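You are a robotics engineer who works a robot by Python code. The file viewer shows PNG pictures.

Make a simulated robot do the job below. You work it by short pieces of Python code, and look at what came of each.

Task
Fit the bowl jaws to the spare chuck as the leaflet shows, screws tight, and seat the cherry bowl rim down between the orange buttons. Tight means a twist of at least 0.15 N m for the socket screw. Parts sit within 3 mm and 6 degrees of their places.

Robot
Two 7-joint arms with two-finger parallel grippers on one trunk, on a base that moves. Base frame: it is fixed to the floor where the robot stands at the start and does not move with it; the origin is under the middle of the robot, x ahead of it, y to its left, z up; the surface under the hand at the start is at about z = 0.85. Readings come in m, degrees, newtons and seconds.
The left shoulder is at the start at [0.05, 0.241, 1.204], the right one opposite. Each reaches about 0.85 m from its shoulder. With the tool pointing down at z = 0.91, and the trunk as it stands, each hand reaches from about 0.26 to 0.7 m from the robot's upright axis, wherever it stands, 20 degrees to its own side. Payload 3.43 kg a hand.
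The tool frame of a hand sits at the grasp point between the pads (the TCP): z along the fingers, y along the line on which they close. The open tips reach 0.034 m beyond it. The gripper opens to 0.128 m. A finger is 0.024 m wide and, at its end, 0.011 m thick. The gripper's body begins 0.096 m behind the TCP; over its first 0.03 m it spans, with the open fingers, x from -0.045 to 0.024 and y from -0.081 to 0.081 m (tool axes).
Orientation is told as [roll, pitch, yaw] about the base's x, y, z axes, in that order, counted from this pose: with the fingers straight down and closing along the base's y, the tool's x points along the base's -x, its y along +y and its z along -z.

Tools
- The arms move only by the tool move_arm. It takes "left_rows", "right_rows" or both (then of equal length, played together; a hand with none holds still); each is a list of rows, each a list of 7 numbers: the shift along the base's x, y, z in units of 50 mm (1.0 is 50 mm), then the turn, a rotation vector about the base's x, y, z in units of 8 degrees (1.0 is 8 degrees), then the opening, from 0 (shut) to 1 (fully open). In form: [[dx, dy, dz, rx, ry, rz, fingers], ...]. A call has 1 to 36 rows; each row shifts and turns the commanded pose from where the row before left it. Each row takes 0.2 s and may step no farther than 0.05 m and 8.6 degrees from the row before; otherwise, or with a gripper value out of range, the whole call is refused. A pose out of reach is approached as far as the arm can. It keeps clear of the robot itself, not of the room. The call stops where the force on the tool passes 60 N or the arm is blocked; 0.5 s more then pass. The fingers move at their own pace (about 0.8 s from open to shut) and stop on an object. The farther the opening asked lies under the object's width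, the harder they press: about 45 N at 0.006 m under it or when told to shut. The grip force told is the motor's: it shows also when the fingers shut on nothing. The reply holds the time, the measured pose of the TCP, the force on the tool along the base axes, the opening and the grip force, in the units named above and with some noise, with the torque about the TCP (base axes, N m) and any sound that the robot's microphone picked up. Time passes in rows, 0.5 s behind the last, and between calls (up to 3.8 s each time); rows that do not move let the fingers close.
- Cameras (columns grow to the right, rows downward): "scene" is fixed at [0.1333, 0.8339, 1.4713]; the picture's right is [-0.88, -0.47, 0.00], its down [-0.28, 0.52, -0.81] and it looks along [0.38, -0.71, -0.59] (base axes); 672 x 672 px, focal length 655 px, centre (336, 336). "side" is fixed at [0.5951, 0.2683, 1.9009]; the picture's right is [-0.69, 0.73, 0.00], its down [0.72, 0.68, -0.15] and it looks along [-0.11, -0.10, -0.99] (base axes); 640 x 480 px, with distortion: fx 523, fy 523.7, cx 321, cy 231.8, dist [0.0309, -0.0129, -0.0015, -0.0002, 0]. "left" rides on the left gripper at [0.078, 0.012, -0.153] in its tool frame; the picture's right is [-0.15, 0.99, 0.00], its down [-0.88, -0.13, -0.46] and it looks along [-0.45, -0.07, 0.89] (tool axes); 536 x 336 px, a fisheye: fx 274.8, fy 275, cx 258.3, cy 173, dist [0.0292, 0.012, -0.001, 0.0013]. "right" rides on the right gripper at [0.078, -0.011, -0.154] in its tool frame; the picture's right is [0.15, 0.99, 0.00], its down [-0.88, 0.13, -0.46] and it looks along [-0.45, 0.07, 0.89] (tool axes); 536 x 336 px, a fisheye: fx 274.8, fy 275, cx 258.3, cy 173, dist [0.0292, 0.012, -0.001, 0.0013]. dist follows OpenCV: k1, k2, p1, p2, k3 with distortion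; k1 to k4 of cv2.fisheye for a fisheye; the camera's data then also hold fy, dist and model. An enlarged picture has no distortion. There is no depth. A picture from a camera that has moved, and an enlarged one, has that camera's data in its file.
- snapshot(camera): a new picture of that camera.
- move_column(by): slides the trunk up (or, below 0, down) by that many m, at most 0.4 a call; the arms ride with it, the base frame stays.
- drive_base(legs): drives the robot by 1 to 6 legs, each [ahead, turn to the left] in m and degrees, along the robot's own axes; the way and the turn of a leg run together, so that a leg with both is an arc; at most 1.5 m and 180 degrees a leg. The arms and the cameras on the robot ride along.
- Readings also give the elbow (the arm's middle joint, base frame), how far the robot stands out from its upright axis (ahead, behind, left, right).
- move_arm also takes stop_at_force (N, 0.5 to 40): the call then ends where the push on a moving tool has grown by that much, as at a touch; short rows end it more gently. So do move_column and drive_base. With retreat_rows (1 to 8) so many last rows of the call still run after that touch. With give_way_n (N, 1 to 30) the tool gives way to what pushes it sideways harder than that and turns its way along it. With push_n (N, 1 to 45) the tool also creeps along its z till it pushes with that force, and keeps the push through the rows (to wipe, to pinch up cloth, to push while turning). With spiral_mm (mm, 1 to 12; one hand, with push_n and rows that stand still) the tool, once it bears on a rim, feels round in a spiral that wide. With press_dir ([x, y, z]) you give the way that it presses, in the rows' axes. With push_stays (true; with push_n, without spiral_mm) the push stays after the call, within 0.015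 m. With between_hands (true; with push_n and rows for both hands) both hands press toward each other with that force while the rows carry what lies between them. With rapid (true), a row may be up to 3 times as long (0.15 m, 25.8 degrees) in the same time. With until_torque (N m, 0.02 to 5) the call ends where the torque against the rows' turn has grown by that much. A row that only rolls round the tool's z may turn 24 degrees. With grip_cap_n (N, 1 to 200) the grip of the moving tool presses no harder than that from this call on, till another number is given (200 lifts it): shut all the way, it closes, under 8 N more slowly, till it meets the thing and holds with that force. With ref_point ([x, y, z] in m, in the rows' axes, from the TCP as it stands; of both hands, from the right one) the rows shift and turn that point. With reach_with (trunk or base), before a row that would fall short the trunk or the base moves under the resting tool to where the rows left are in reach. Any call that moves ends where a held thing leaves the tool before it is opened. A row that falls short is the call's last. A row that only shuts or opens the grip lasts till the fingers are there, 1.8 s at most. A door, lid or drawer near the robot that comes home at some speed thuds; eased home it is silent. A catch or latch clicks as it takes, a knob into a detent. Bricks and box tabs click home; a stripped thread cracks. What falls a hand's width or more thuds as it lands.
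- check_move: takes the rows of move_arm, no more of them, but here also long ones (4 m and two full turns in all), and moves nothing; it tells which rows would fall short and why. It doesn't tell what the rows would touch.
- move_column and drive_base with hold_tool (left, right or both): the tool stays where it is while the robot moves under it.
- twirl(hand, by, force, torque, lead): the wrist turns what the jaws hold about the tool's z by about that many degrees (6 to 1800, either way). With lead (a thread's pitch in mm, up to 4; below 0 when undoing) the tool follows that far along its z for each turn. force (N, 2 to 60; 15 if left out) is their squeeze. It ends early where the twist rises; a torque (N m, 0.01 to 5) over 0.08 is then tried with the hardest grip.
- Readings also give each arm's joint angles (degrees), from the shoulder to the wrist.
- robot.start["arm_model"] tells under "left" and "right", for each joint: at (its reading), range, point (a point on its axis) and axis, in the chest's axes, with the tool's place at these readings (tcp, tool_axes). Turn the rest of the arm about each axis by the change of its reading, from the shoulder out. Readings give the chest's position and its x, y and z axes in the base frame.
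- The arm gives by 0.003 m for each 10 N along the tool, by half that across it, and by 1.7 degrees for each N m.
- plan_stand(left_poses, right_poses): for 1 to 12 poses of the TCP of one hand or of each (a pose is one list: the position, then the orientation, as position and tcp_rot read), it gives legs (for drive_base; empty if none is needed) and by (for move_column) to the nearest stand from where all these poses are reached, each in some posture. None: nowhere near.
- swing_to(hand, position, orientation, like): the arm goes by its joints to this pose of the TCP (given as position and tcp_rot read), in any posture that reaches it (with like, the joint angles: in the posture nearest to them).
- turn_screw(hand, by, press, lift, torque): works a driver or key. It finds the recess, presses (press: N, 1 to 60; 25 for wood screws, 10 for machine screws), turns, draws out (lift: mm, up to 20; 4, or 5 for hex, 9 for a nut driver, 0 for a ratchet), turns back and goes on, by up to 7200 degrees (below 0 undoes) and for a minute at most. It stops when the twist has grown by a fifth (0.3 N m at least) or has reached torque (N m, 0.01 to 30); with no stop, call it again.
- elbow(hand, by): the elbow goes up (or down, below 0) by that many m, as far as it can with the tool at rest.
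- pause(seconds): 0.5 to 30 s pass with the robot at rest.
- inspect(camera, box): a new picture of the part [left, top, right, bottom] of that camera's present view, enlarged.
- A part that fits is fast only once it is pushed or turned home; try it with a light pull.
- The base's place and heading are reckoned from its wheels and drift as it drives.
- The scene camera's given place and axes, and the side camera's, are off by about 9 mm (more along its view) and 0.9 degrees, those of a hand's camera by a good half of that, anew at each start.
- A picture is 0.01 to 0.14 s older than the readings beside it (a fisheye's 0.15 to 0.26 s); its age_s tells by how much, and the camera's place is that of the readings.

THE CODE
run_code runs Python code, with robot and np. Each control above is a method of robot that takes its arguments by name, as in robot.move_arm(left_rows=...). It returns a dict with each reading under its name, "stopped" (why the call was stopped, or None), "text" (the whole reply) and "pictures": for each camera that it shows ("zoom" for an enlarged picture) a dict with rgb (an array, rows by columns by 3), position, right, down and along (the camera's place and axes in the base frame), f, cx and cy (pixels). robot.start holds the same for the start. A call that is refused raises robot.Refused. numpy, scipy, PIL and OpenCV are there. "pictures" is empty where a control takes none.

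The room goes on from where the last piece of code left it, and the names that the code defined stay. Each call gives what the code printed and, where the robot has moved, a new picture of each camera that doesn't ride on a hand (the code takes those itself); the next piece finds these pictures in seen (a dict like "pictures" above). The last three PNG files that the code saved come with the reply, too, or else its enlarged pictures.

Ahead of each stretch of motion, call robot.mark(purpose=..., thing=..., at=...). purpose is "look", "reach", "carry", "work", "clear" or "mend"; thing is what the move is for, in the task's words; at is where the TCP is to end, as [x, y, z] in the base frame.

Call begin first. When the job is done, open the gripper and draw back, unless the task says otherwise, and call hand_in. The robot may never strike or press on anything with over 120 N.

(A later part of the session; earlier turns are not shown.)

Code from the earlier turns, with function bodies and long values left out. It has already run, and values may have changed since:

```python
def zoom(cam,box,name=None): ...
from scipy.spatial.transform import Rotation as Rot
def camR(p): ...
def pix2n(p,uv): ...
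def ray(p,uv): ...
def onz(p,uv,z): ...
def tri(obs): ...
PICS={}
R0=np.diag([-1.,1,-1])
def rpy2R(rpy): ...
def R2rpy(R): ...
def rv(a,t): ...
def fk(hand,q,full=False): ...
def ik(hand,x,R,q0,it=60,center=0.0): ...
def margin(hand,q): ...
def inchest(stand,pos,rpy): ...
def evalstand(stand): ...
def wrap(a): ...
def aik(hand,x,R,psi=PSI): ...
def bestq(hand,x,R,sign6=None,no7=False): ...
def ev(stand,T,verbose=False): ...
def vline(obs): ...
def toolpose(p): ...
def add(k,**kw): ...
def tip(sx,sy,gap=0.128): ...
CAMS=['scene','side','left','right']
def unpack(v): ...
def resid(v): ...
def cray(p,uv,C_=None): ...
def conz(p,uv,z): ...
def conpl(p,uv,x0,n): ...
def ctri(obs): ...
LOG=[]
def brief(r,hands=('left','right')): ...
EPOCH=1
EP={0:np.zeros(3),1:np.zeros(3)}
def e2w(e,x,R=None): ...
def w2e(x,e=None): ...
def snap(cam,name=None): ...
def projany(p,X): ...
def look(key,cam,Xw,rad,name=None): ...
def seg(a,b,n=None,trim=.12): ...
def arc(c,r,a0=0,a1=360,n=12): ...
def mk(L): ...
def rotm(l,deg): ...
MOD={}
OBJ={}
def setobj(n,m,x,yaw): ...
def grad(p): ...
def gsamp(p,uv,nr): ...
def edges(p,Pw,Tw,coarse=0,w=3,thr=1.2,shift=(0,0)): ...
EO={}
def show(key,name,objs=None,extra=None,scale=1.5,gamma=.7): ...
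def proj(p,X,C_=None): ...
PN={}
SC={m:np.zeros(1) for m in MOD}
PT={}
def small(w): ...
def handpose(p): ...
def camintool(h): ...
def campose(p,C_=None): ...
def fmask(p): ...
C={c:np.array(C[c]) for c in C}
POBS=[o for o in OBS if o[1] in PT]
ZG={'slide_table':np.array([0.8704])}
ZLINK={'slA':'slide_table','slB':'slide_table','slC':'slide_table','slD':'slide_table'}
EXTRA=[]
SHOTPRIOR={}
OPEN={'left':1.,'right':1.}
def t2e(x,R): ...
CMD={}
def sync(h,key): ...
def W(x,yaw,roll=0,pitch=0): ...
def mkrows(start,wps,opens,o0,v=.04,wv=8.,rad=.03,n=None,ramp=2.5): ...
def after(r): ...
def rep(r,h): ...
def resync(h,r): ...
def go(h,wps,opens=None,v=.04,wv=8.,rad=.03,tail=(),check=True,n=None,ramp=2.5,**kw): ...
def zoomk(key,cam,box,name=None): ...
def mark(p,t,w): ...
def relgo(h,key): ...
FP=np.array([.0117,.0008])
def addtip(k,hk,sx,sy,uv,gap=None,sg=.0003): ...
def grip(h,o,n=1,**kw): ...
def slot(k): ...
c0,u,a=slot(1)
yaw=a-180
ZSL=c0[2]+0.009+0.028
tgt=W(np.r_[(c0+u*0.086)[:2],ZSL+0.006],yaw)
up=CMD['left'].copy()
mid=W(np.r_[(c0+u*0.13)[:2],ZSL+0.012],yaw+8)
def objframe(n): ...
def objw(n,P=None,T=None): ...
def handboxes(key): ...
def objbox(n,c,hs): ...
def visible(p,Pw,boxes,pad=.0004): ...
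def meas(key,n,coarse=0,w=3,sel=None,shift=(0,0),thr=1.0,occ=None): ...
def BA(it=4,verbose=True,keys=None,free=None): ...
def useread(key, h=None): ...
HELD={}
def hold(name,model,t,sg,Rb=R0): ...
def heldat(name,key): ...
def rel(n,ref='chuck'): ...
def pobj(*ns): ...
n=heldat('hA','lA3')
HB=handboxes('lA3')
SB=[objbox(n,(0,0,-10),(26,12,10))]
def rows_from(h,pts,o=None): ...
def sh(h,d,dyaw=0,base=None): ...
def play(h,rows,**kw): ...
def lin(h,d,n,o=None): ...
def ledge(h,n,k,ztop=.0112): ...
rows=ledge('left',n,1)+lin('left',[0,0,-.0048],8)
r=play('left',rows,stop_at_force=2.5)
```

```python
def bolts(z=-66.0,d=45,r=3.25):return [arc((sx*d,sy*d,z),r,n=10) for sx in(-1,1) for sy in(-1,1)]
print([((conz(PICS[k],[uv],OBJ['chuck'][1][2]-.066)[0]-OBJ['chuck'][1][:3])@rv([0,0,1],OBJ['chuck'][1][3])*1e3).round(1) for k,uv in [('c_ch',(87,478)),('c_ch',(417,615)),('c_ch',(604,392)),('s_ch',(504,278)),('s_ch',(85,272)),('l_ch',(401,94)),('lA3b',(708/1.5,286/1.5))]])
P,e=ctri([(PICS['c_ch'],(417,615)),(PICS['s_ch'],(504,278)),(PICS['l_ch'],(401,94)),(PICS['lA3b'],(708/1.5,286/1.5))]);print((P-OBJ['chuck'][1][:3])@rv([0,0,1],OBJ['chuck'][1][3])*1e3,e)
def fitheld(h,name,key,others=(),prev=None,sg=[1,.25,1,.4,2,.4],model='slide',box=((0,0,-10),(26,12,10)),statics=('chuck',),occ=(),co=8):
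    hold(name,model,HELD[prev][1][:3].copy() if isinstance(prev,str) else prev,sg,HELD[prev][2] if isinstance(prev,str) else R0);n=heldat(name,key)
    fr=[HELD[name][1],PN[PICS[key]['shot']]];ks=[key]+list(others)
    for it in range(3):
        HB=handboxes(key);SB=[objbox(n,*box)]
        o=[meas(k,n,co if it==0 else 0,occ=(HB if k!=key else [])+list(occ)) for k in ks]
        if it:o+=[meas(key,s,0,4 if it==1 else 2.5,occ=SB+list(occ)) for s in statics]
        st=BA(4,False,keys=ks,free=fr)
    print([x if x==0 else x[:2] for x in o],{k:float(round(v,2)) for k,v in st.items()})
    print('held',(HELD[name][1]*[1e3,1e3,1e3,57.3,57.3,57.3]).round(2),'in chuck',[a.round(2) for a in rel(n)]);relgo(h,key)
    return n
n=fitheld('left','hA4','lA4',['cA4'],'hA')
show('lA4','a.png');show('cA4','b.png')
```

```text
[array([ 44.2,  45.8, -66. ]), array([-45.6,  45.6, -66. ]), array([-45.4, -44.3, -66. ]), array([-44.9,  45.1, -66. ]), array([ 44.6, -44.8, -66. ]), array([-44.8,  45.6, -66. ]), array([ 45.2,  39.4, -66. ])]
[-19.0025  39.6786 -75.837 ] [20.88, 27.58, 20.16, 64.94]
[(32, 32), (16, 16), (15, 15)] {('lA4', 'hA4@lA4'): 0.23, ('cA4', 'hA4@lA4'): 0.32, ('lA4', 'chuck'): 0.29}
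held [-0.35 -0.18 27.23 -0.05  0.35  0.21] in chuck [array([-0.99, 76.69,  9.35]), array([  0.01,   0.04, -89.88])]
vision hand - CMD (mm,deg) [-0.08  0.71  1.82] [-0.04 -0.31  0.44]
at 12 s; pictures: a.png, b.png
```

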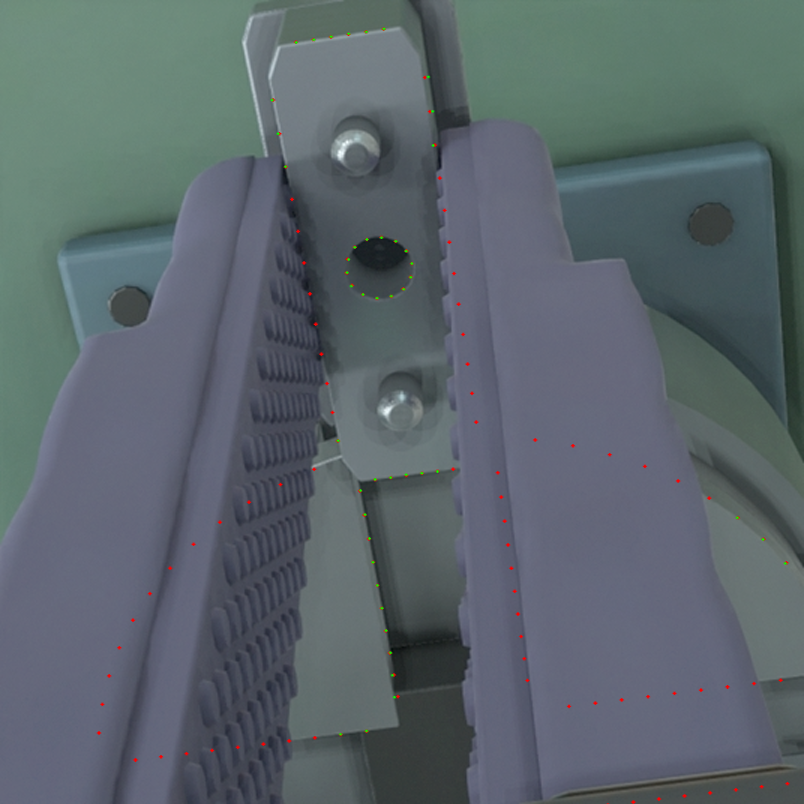

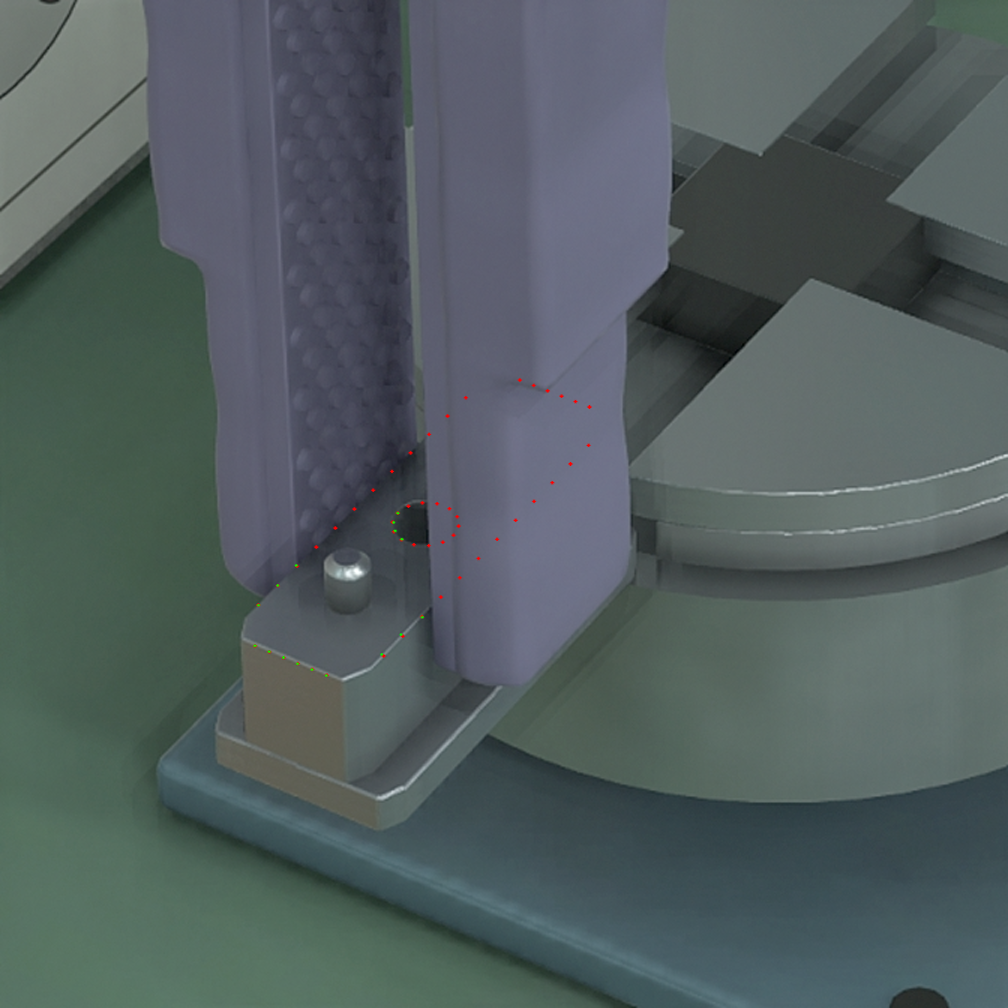

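```python
for k in('lA2','lA3'):SHOTPRIOR[PICS[k]['shot']]=(np.zeros(6),np.r_[[.006]*3,[np.radians(.8)]*3])
for k in('l1_A','r1_B'):SHOTPRIOR[PICS[k]['shot']]=(np.zeros(6),np.r_[[.0012]*3,[np.radians(.15)]*3])
EXTRA[:]=[e for e in EXTRA if e[0]!=('cA2','tip')]
for kk in [kk for kk in EO if kk[0] in('cA3','lA3b') and kk[1]!='chuck' or kk[0]=='lA3b']:del EO[kk]
OBJ['chuck_b']=['bolts',OBJ['chuck'][1]];MOD['bolts']=mk(bolts(-65.6));SC['bolts']=np.zeros(1)
CB=[objbox('chuck',(0,0,-33),(39,39,33))]
print([meas(k,'chuck_b',3,occ=CB+(handboxes('l_f') if k=='c_ch' else [])) for k in('s_ch','c_ch','l_ch','lA4','r1_ch')])
BA(5);pobj('chuck','slB','slC','slD');print(rel(n),FP)
show('lA4','a.png')
def pushin(h,n,k,f=8):
    c0,u,a=slot(k);x,R=objframe(n);d=x-c0;v=np.cross([0,0,1],u);lat=d@v;r0=d@u
    dy=(a-np.degrees(np.arctan2(R[1,0],R[0,0]))+90)%180-90
    first=lin(h,-v*lat-u*.0005,1);first[0][5]=float(dy/8)
    rest=r0-.0005-.006-.043
    rows=first+lin(h,-u*.006,3)+lin(h,-u*rest,7)+lin(h,-u*.007,7)
    print('lat',lat*1e3,'r0',r0*1e3,'dyaw',dy)
    return play(h,rows,stop_at_force=f)
c0,u,a=slot(1);mark('work','jaw slide',sh('left',-u*.037))
r=pushin('left',n,1);print(r['text'][-400:])
```

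```text
[(25, 28, array([-1.,  0.])), (28, 29, array([0., 3.])), (20, 20, array([ 2., -1.])), (10, 10, array([-2., -3.])), (15, 18, array([ 0., -1.]))]
scene [-3.19 -2.03 -4.12] [ 0.521  0.113 -0.601] sd [1.45 0.69 0.97]
side [-3.74  0.49 -4.73] [-0.199  0.318 -0.291] sd [1.3  1.19 0.96]
left [ 2.75  4.78 -4.54] [-0.401  0.201  0.582] sd [0.35 0.38 0.46]
right [-5.87  2.53  5.53] [-0.255 -0.061 -0.016] sd [0.54 0.49 0.58]
EP {0: array([0., 0., 0.]), 1: array([ 0.4 , -3.53, -0.16])} SC {'chuck': 0.0012, 'slide': -0.0011, 'plate': 0.0003, 'screw': 0.0, 'bolts': 0.0022}
bad {('c_ch', 'chuck_b'): 1.37, ('lA4', 'chuck_b'): 0.97, ('r1_ch', 'chuck_b'): 0.82}
chuck [478.8  217.27 923.88] [ 0.    0.   -2.07]
slB [423.68  85.23 868.87] [ 0.    0.   11.46]
slC [593.77  62.92 868.97] [  0.     0.   -33.76]
slD [781.64  20.48 868.93] [ 0.    0.   82.77]
(array([-0.9655, 76.6126,  9.3446]), array([  0.1436,  -0.0806, -89.8579])) [0.0117 0.0008]
lat 0.9655255976584014 r0 76.61258930326382 dyaw -0.14210001421349716
NOT MOVED left hand would fall short: row 11, 17 (row 11: joint 1, 2 at its end (1 is at the shoulder); short by 0.005 m and 0.0 degrees; another posture of the arm reaches the last pose; with reach_with the robot looks for a place from which the rows are in reach)
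Traceback (most recent call last):
  File "code37", line 20, in <module>
    r=pushin('left',n,1);print(r['text'][-400:])
  File "code37", line 18, in pushin
    return play(h,rows,stop_at_force=f)
  File "code35", line 12, in play
    if go.bad(c):print('NOT MOVED',c['text']);raise RuntimeError('check')
                                              ^^^^^^^^^^^^^^^^^^^^^^^^^^^
RuntimeError: check
at 12 s; pictures: scene, side, a.png
```

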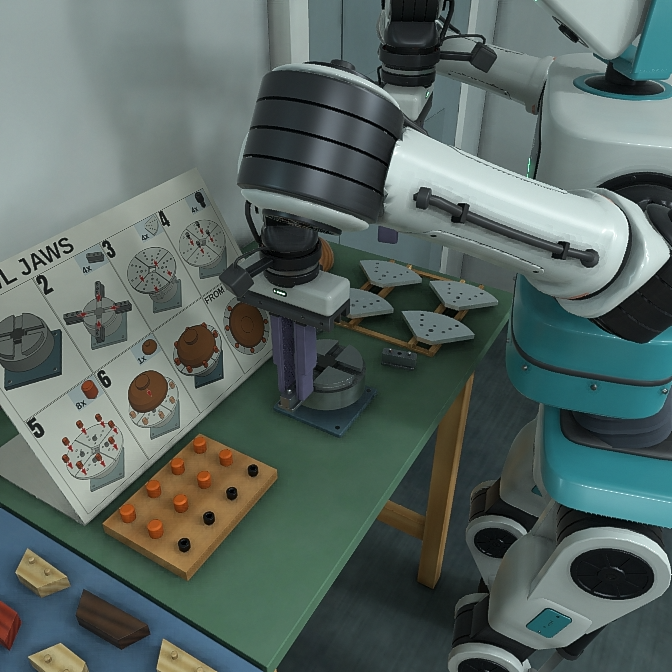

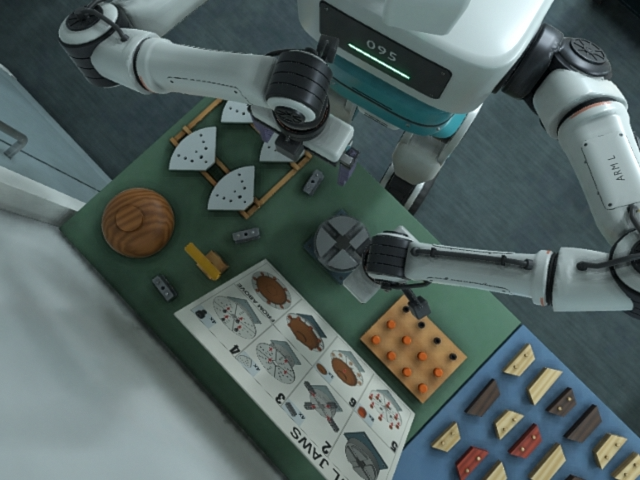

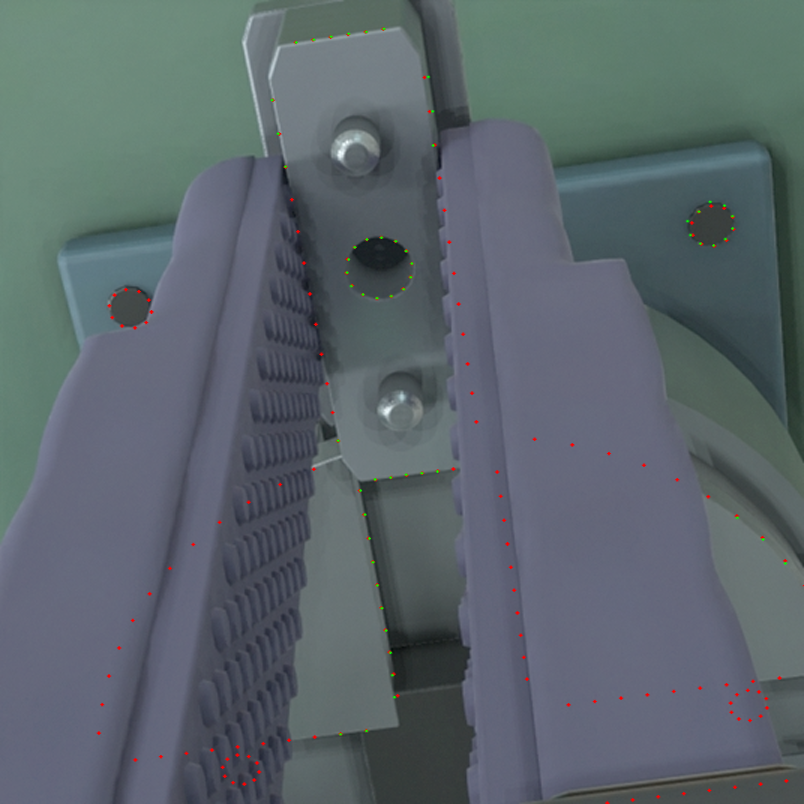

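```python
def chest(r=None):
    r=r or LOG[-1];return np.array(r['chest position']),np.array(r['chest axes']).T
def fam(h,pose,dz=0,sign6=None):
    c,Rc=chest();x=Rc.T@(pose[:3]-c-[0,0,dz]);R=Rc.T@rpy2R(pose[3:]);Q=aik(h,x,R)
    s6=sign6 or (-1 if h=='left' else 1);Q=Q[Q[:,5]*s6>0];return Q,margin(h,Q).min(1)
endp=sh('left',-u*.039)
for dz in(0.02,0,-.03,-.06,-.1,-.15):
    out=[]
    for pose in(CMD['left'],endp):
        Q,m=fam('left',pose,dz);s=Q[:,1]>90;i=np.argmax(np.where(s,m,-99));out.append((Q[i].round().astype(int).tolist(),round(m[i],1)))
    print(dz,out)
Q,m=fam('left',CMD['left']);print(np.c_[Q,m][m>-8].round())
```

```text
0.02 [([-63, 146, 52, 117, 102, -61, -33], np.float64(1.3)), ([-67, 151, 58, 117, 100, -63, -26], np.float64(-3.6))]
0 [([-64, 143, 58, 117, 102, -67, -33], np.float64(1.8)), ([-68, 148, 63, 117, 101, -69, -26], np.float64(-1.9))]
-0.03 [([-60, 143, 59, 117, 107, -69, -35], np.float64(4.2)), ([-64, 148, 64, 117, 106, -71, -28], np.float64(-0.8))]
-0.06 [([-60, 141, 65, 117, 108, -76, -35], np.float64(5.7)), ([-64, 146, 70, 116, 107, -77, -29], np.float64(1.0))]
-0.1 [([-55, 141, 66, 115, 114, -79, -37], np.float64(6.1)), ([-64, 145, 78, 114, 111, -84, -29], np.float64(2.1))]
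-0.15 [([-54, 140, 74, 111, 118, -88, -38], np.float64(6.8)), ([-63, 145, 85, 111, 114, -92, -30], np.float64(2.0))]
[[  51.   30.  -45.  117.   66. -122.  -39.   -7.]
 [  54.   33.  -50.  117.   70. -118.  -37.   -3.]
 [  58.   36.  -55.  117.   73. -114.  -35.    1.]
 [  63.   38.  -60.  117.   76. -110.  -34.    5.]
 [  67.   40.  -66.  117.   79. -106.  -33.    9.]
 [  73.   41.  -72.  117.   81. -102.  -32.   13.]
 [  78.   42.  -78.  117.   84.  -97.  -31.   18.]
 [  84.   43.  -85.  117.   86.  -93.  -31.   22.]
 [  89.   43.  -91.  117.   89.  -89.  -31.   26.]
 [  95.   43.  -98.  117.   91.  -84.  -31.   27.]
 [ 101.   42. -105.  117.   94.  -80.  -31.   27.]
 [ 106.   41. -111.  117.   96.  -76.  -32.   27.]
 [ 111.   39. -117.  117.   99.  -71.  -32.   27.]
 [ 116.   37. -122.  117.  102.  -67.  -33.   25.]
 [ 120.   35. -127.  117.  105.  -63.  -34.   20.]
 [ 124.   32. -132.  117.  108.  -59.  -35.   15.]
 [ 127.   29. -137.  117.  112.  -55.  -37.   10.]
 [ 131.   26. -141.  117.  115.  -51.  -39.    6.]
 [ 133.   22. -145.  117.  120.  -47.  -42.    2.]
 [ 136.   19. -148.  117.  124.  -43.  -45.   -1.]
 [ 138.   15. -152.  117.  130.  -40.  -49.   -5.]
 [ 140.   11. -155.  117.  136.  -36.  -54.   -8.]
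 [ -74.  139.   69.  117.   96.  -76.  -32.   -8.]
 [ -69.  141.   63.  117.   99.  -71.  -32.   -3.]
 [ -64.  143.   58.  117.  102.  -67.  -33.    2.]
 [ -60.  145.   53.  117.  105.  -63.  -34.    2.]
 [ -56.  148.   48.  117.  108.  -59.  -35.   -1.]
 [ -53.  151.   43.  117.  112.  -55.  -37.   -4.]
 [ -49.  154.   39.  117.  115.  -51.  -39.   -7.]]
at 12 s; pictures: none, as the robot has not moved
```

```python
del OBJ['chuck_b']
for kk in [kk for kk in EO if kk[1]=='chuck_b']:del EO[kk]
mark('mend','jaw slide',sh('left',[0,0,.003]))
r=play('left',lin('left',[0,0,.003],1))
r=robot.move_column(by=-0.07,hold_tool='left');after(r);rep(r,'left');print(r['right_position'])
CMD['right'][2]-=0.07
print(robot.check_move(left_rows=lin('left',[0,0,-.003],1)+lin('left',-u*.039,20))['text'])
```

```text
t 12.2 stop=None | err mm [-0.6  0.2  4. ] deg [ 0.1 -0.2  0.4] F [0.1, -0.3, -1.7] T [0.02, -0.04, 0.03] gap 0.0156 grip 44.6
   pos [0.4796, 0.2974, 0.9657] q [-56.8, 146.5, 49.8, 117.8, 107.4, -60.7, -34.9] chest z 1.2052 {"left joints allow a turn about the tool's z of": [140.0, -200.0]}
t 14.0 stop=None | err mm [-0.2  0.   4.2] deg [ 0.1 -0.2  0.4] F [0.1, -0.1, -1.3] T [-0.03, 0.02, -0.01] gap 0.0156 grip 44.9
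   pos [0.48, 0.2972, 0.9659] q [-50.1, 144.1, 55.2, 116.5, 115.9, -69.4, -38.7] chest z 1.1374 
[0.4387, 0.0927, 1.0586]
every row is in reach
at 14 s; pictures: scene, side
```

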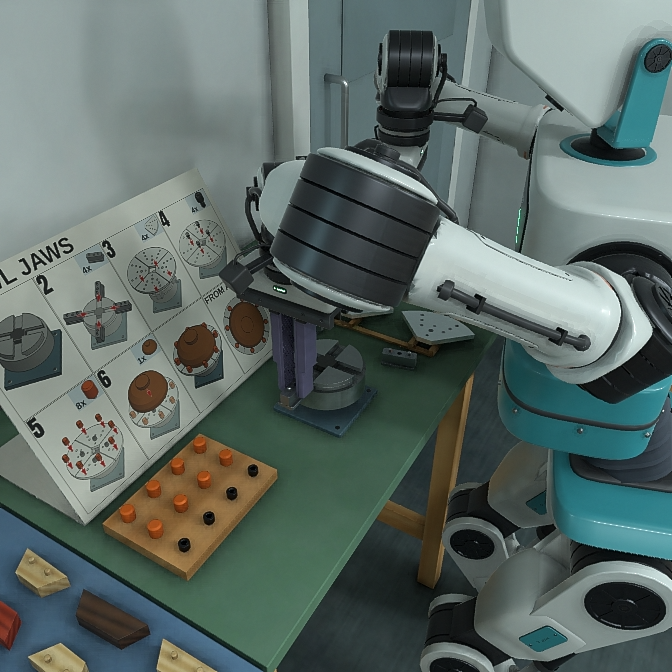

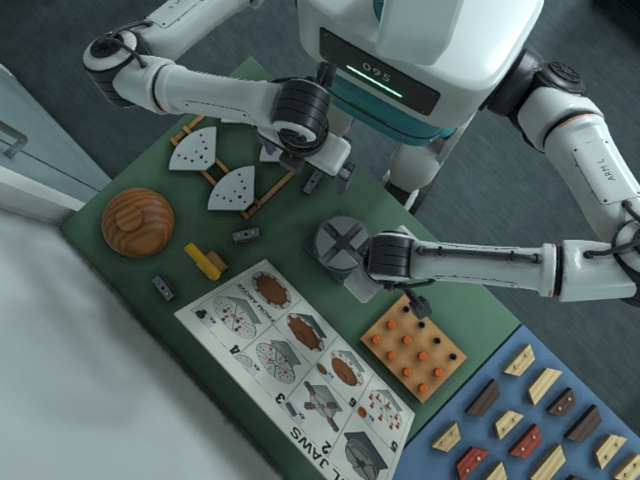

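```python
resync('left',LOG[-1])
look('lA5','left',c0+u*.06+[0,0,.012],.045);look('cA5','scene',c0+u*.06,.055);useread('lA5')
n=fitheld('left','hA5','lA5',['cA5'],'hA4')
show('lA5','a.png');show('cA5','b.png')
```

```text
[(32, 32), (17, 17), (15, 15)] {('lA5', 'hA5@lA5'): 0.25, ('cA5', 'hA5@lA5'): 0.44, ('lA5', 'chuck'): 0.33}
held [-0.13 -0.21 27.29 -0.04  0.36  0.09] in chuck [array([-1.52, 77.15, 13.87]), array([  0.08,   0.15, -89.65])]
vision hand - CMD (mm,deg) [-0.35  0.99 -0.87] [ 0.03 -0.21  0.43]
at 14 s; pictures: a.png, b.png
```

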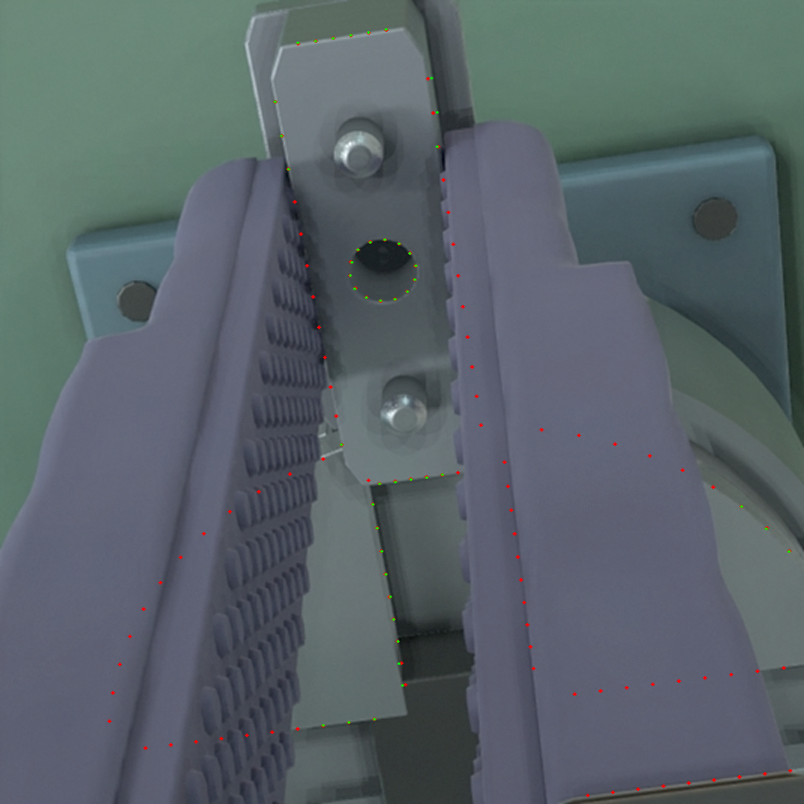

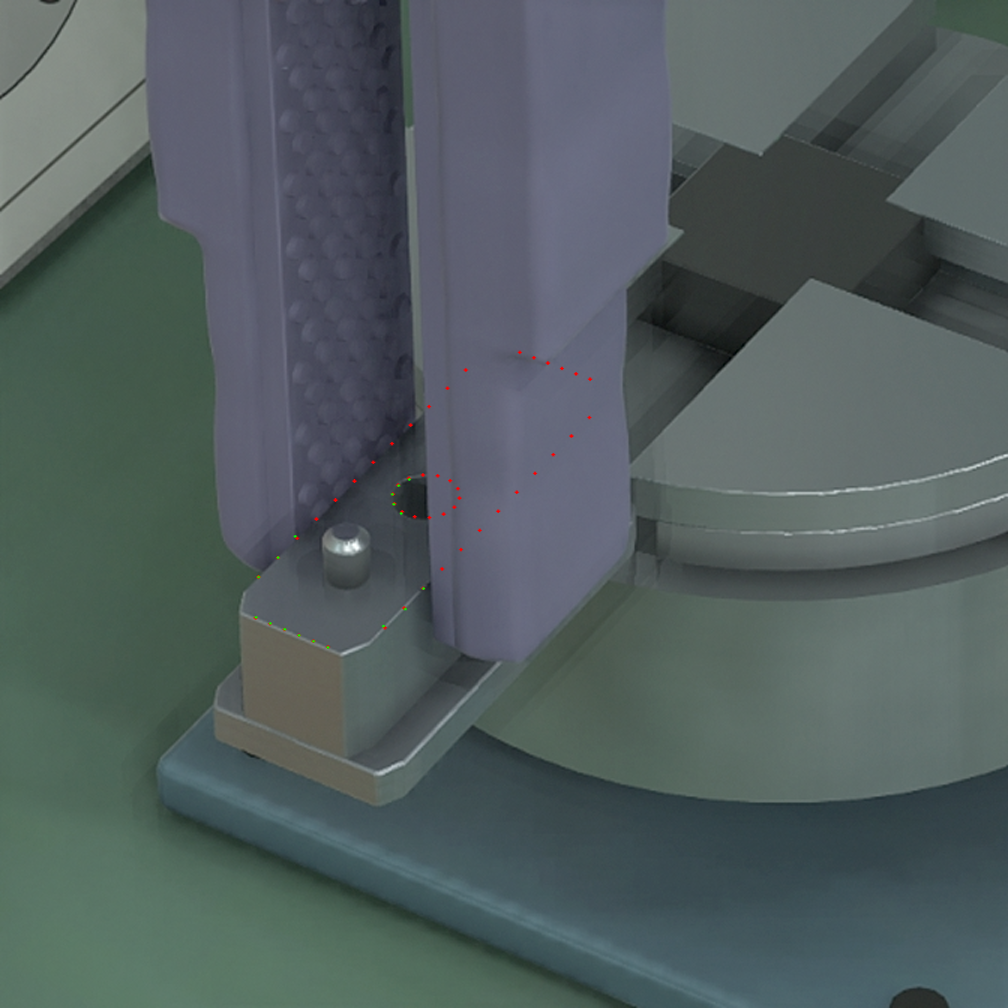

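```python
ZL=.0093
def pushin(h,n,k,f=8,pre=.0007):
    c0,u,a=slot(k);x,R=objframe(n);d=x-c0;v=np.cross([0,0,1],u);lat=d@v;r0=d@u;dz=ZL-pre-d[2]
    dy=(a-np.degrees(np.arctan2(R[1,0],R[0,0]))+90)%180-90
    print('lat',lat*1e3,'r0',r0*1e3,'dz',dz*1e3,'dyaw',dy)
    rows=[]
    if abs(dz)>.002:
        m=max(2,int(np.ceil(np.hypot(r0-.077,dz+.0015)/.004)))
        rows=lin(h,-v*lat-u*(r0-.077)+[0,0,dz+.0015],m);rows=[w[:5]+[float(dy/8/m)]+w[6:] for w in rows]
        rows+=lin(h,[0,0,-.0015],2)
    else:
        rows=lin(h,-v*lat-u*(r0-.077)+[0,0,dz],1);rows[0][5]=float(dy/8)
    rows+=lin(h,-u*.006,3)+lin(h,-u*.028,7)+lin(h,-u*.006,6)
    return play(h,rows,stop_at_force=f)
mark('work','jaw slide',sh('left',-u*.037+[0,0,-.005]))
r=pushin('left',n,1);print([l for l in r['text'].split('\n') if 'sound' in l or 'click' in l])
look('lA6','left',c0+u*.025+[0,0,.008],.048);look('cA6','scene',c0+u*.03,.055);useread('lA6')
n=fitheld('left','hA6','lA6',['cA6'],'hA5')
show('lA6','a.png');show('cA6','b.png')
```

```text
lat 1.522556362152723 r0 77.14858370179569 dz -5.26630729607552 dyaw -0.3516447288187692
t 16.3 stop=stopped in row 9 (left hand): the force on the tool changed by as much as was asked; the commanded pose now lies on the row's line, as far along as the tool got | err mm [ 0.  32.7 -0.2] deg [ 0.  -0.5  0.4] F [-1.9, -0.2, 3.2] T [-0.09, 0.08, 0.02] gap 0.0156 grip 44.7
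   pos [0.4802, 0.2897, 0.9604] q [-50.9, 145.4, 55.4, 116.2, 115.9, -68.5, -38.4] chest z 1.1373 {"left joints allow a turn about the tool's z of": [140.0, -210.0], 'stopped in row 9 (left hand)': "the force on the tool changed by as much as was asked; the commanded pose now lies on the row's line, as far along as the tool got"}
[]
[(20, 20), (16, 16), (14, 16)] {('lA6', 'hA6@lA6'): 0.25, ('cA6', 'hA6@lA6'): 0.18, ('lA6', 'chuck'): 0.23}
held [-0.15 -0.21 27.34 -0.32 -0.06  0.25] in chuck [array([-0.26, 69.29,  9.43]), array([  0.32,  -0.62, -90.32])]
vision hand - CMD (mm,deg) [0.48 0.77 0.25] [-0.   -0.56  0.28]
at 16 s; pictures: scene, side, a.png, b.png
```

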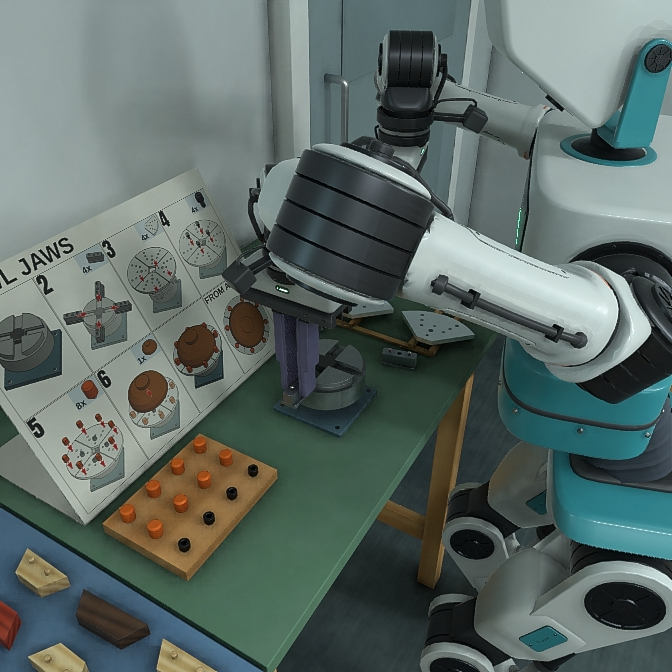

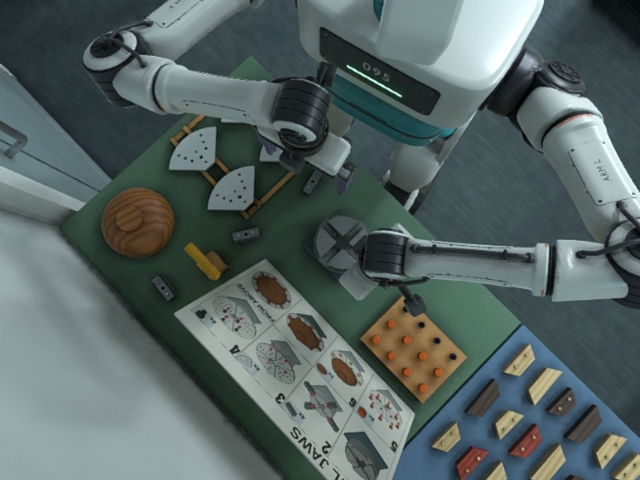

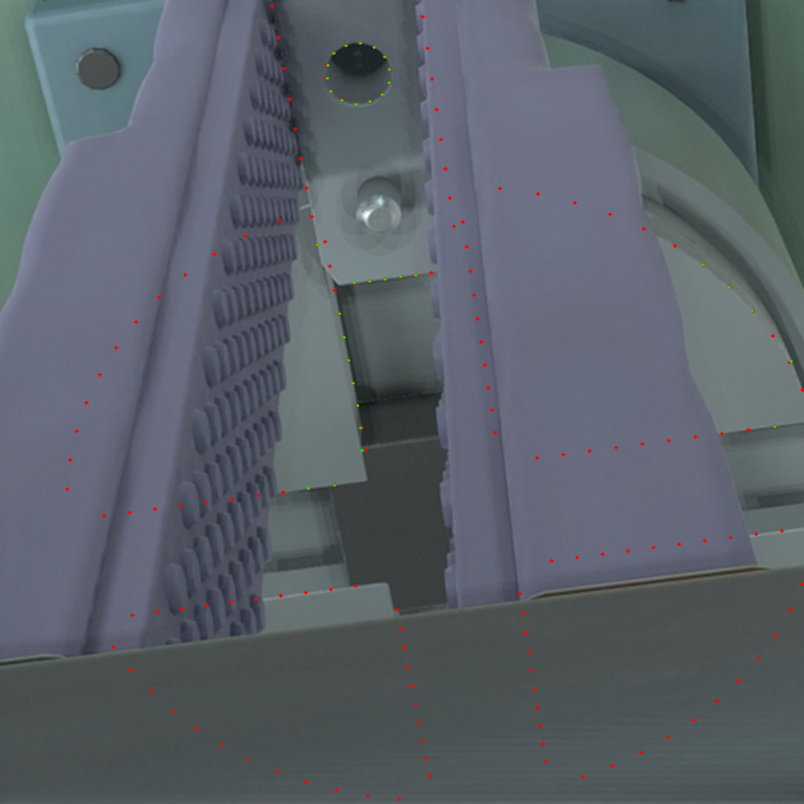

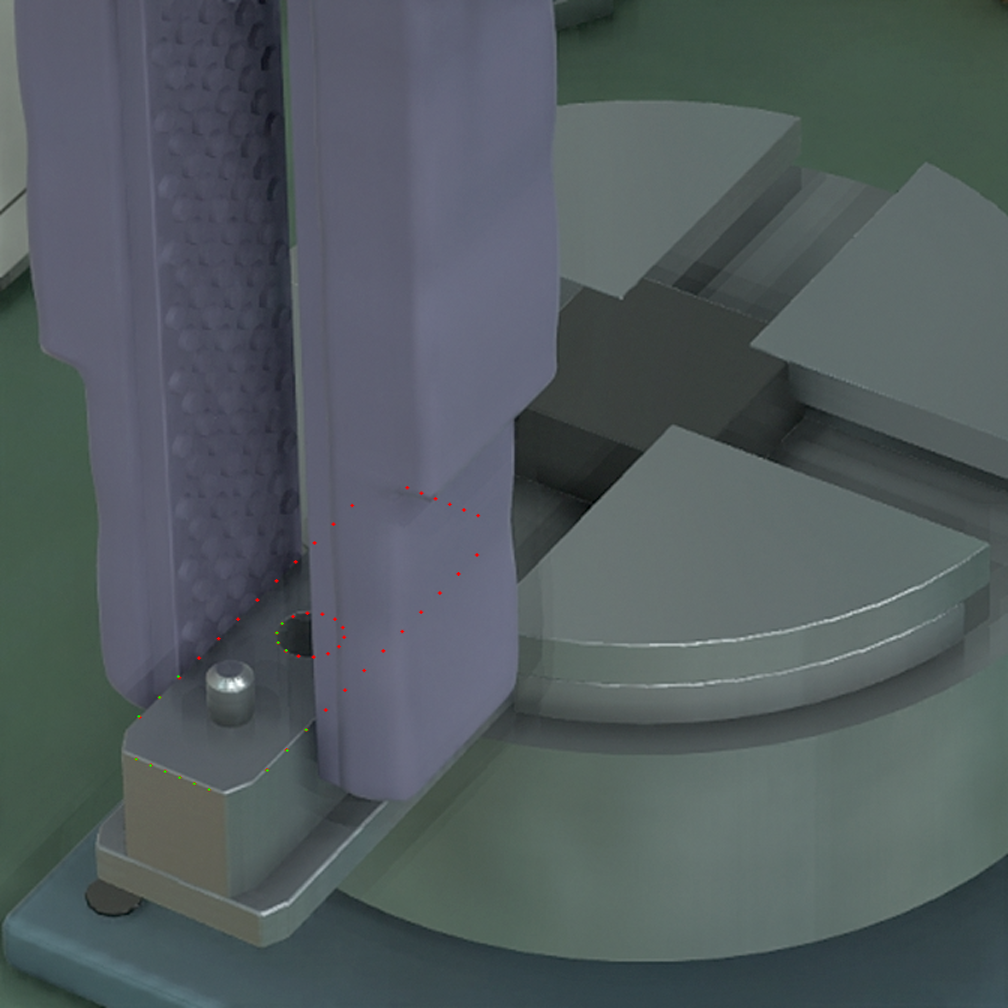

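```python
rows=lin('left',-u*.002+[-.0002,0,.0007],1)+lin('left',-u*.0243,8)+lin('left',-u*.006,6)
r=play('left',rows,stop_at_force=10);print([l for l in r['text'].split('\n') if 'sound' in l or 'click' in l])
look('lA7','left',c0+u*.035+[0,0,.008],.048);look('cA7','scene',c0+u*.03,.055);useread('lA7')
n=fitheld('left','hA7','lA7',['cA7'],'hA6')
show('lA7','a.png');show('cA7','b.png')
```

```text
t 19.8 stop=None | err mm [ 0.8  3.6 -1.3] deg [-0.1  0.2  0.5] F [-1.3, 7.6, 4.1] T [0.11, 0.07, 0.03] gap 0.0156 grip 45.0
   pos [0.4797, 0.261, 0.9598] q [-61.3, 146.5, 68.5, 115.9, 109.8, -76.3, -29.8] chest z 1.1392 {"left joints allow a turn about the tool's z of": [140.0, -200.0]}
[]
[(32, 32), (17, 17), (20, 25)] {('lA7', 'hA7@lA7'): 0.25, ('cA7', 'hA7@lA7'): 0.19, ('lA7', 'chuck'): 0.29}
held [-0.21 -0.23 27.53 -0.08 -0.3   0.24] in chuck [array([-0.41, 40.25,  9.49]), array([ -0.03,  -0.2 , -90.31])]
vision hand - CMD (mm,deg) [ 0.71  3.77 -0.2 ] [-0.11  0.1   0.27]
at 20 s; pictures: scene, side, a.png, b.png
```

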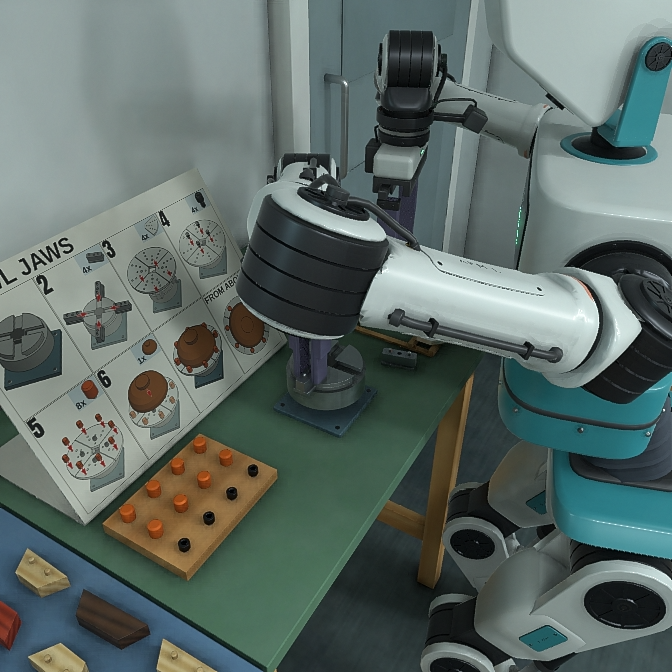

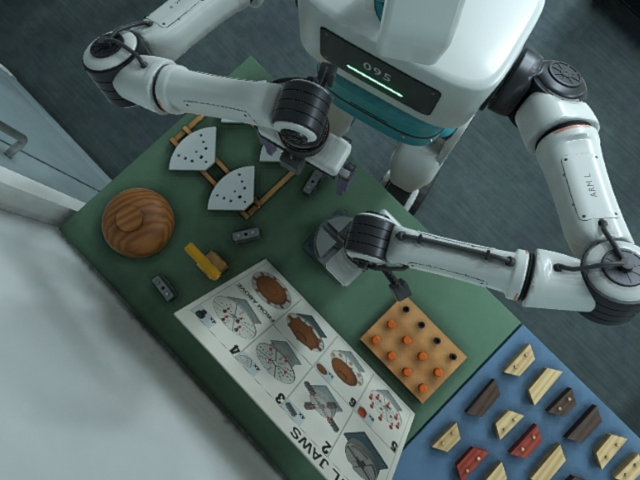

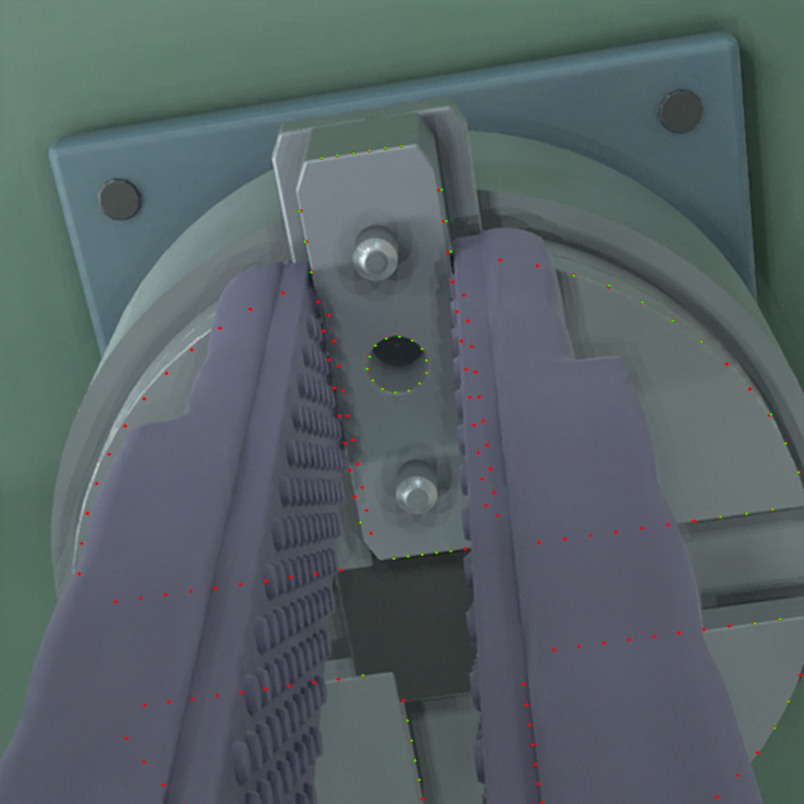

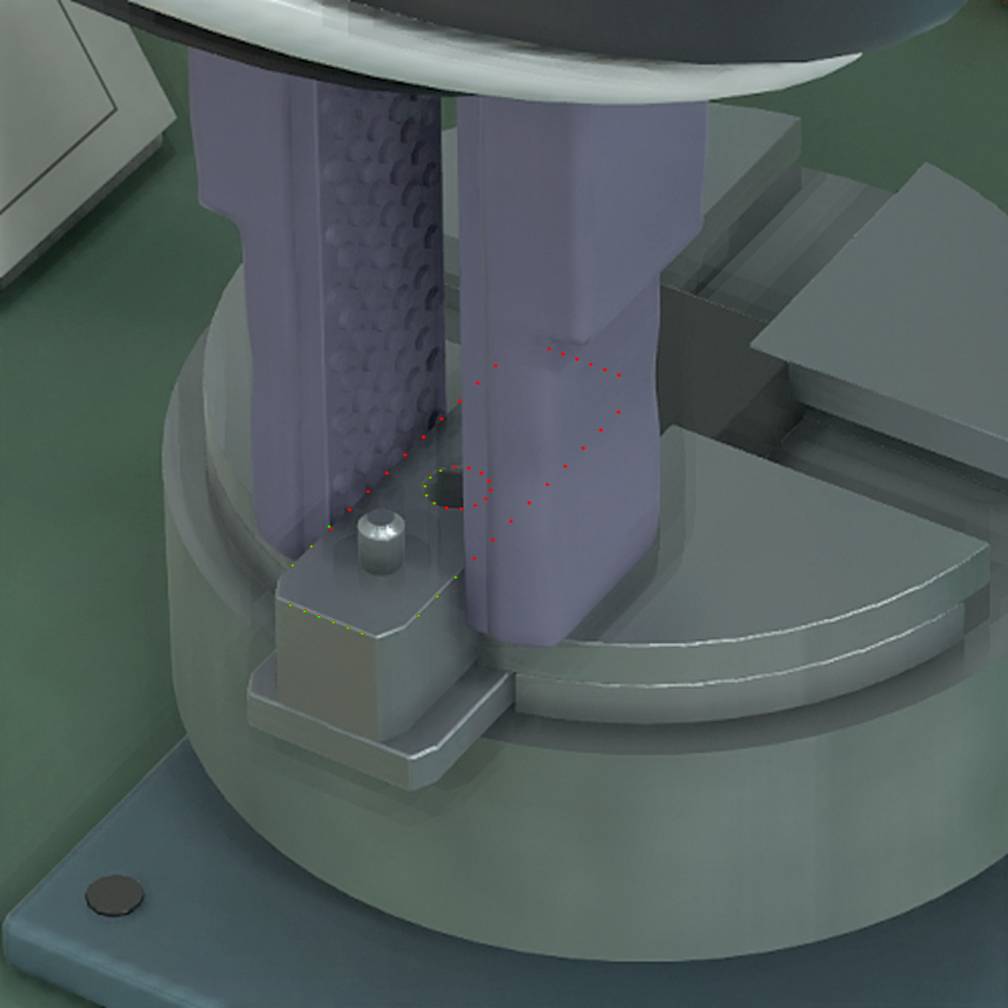

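```python
r=play('left',lin('left',-u*.002+[0,0,.0006],2)+lin('left',[0,0,0],3));print([l for l in r['text'].split('\n') if 'sound' in l or 'click' in l])
look('lA8','left',c0+u*.035+[0,0,.008],.048);useread('lA8')
n=fitheld('left','hA8','lA8',[],'hA7')
```

```text
t 20.9 stop=None | err mm [ 0.9  5.3 -1.8] deg [-0.2  0.5  0.5] F [-0.9, 11.7, 4.6] T [0.23, 0.04, -0.04] gap 0.0156 grip 45.5
   pos [0.4798, 0.2607, 0.9599] q [-62.1, 146.6, 69.5, 115.8, 109.3, -77.3, -29.2] chest z 1.1391 {'left_mean force': [-1.52, 10.87, 4.41], 'right_mean force': [0.33, 0.08, 0.1], "left joints allow a turn about the tool's z of": [140.0, -200.0]}
[]
[(32, 32), (14, 25)] {('lA8', 'hA8@lA8'): 0.29, ('lA8', 'chuck'): 0.44}
held [ 0.01 -0.14 26.8  -0.01  0.2  -0.02] in chuck [array([-0.09, 40.07,  9.78]), array([ -0.15,   0.72, -89.96])]
vision hand - CMD (mm,deg) [ 1.    5.17 -1.24] [-0.16  0.51  0.37]
at 21 s; pictures: scene, side, 125_zoom.png
```

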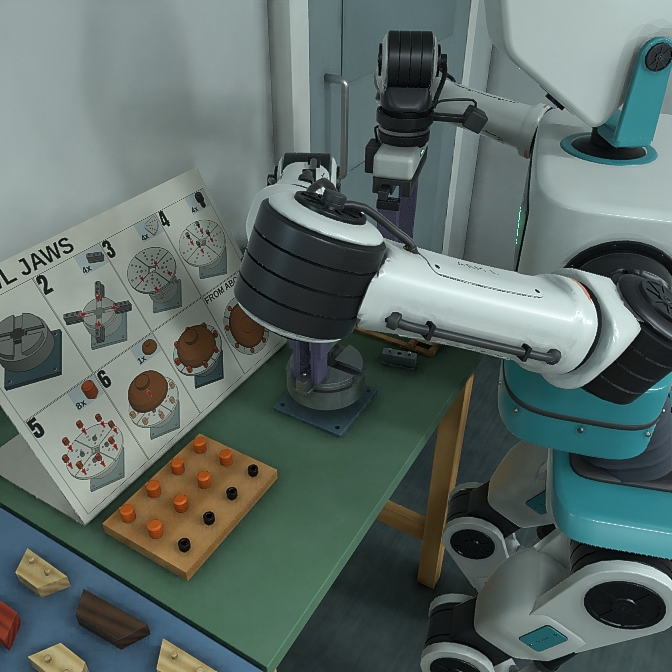

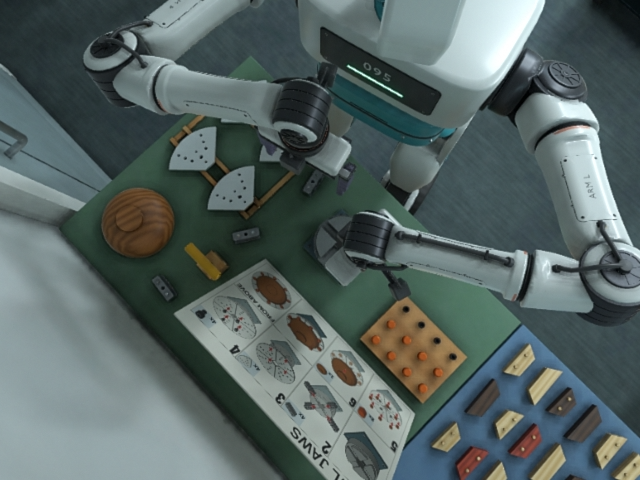

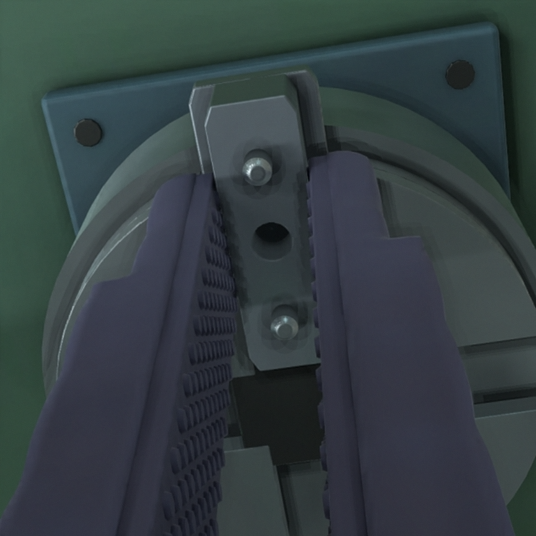

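```python
r=play('left',lin('left',u*.0075+[0,0,.0012],4)+lin('left',[0,0,0],3));print([l for l in r['text'].split('\n') if 'sound' in l or 'click' in l])
look('lA9','left',c0+u*.035+[0,0,.008],.048);useread('lA9')
n=fitheld('left','hA9','lA9',[],'hA7');show('lA9','a.png')
```

```text
t 22.4 stop=None | err mm [ 0.9  0.4 -3.1] deg [-0.2 -0.1  0.4] F [-2.9, 0.2, -3.0] T [0.04, 0.11, 0.04] gap 0.0156 grip 44.4
   pos [0.48, 0.2633, 0.9598] q [-59.2, 146.2, 66.4, 115.9, 111.3, -74.8, -31.3] chest z 1.1376 {'left_mean force': [-1.67, -0.1, -2.08], 'right_mean force': [-0.02, 0.22, 0.07], "left joints allow a turn about the tool's z of": [140.0, -200.0]}
[]
[(32, 32), (18, 22)] {('lA9', 'hA9@lA9'): 0.19, ('lA9', 'chuck'): 0.26}
held [ 0.01 -0.16 26.8  -0.01  0.12  0.09] in chuck [array([-0.17, 43.35, 10.63]), array([ -0.18,  -0.11, -90.2 ])]
vision hand - CMD (mm,deg) [ 0.82  1.3  -1.6 ] [-0.19 -0.22  0.24]
at 22 s; pictures: scene, side, a.png
```

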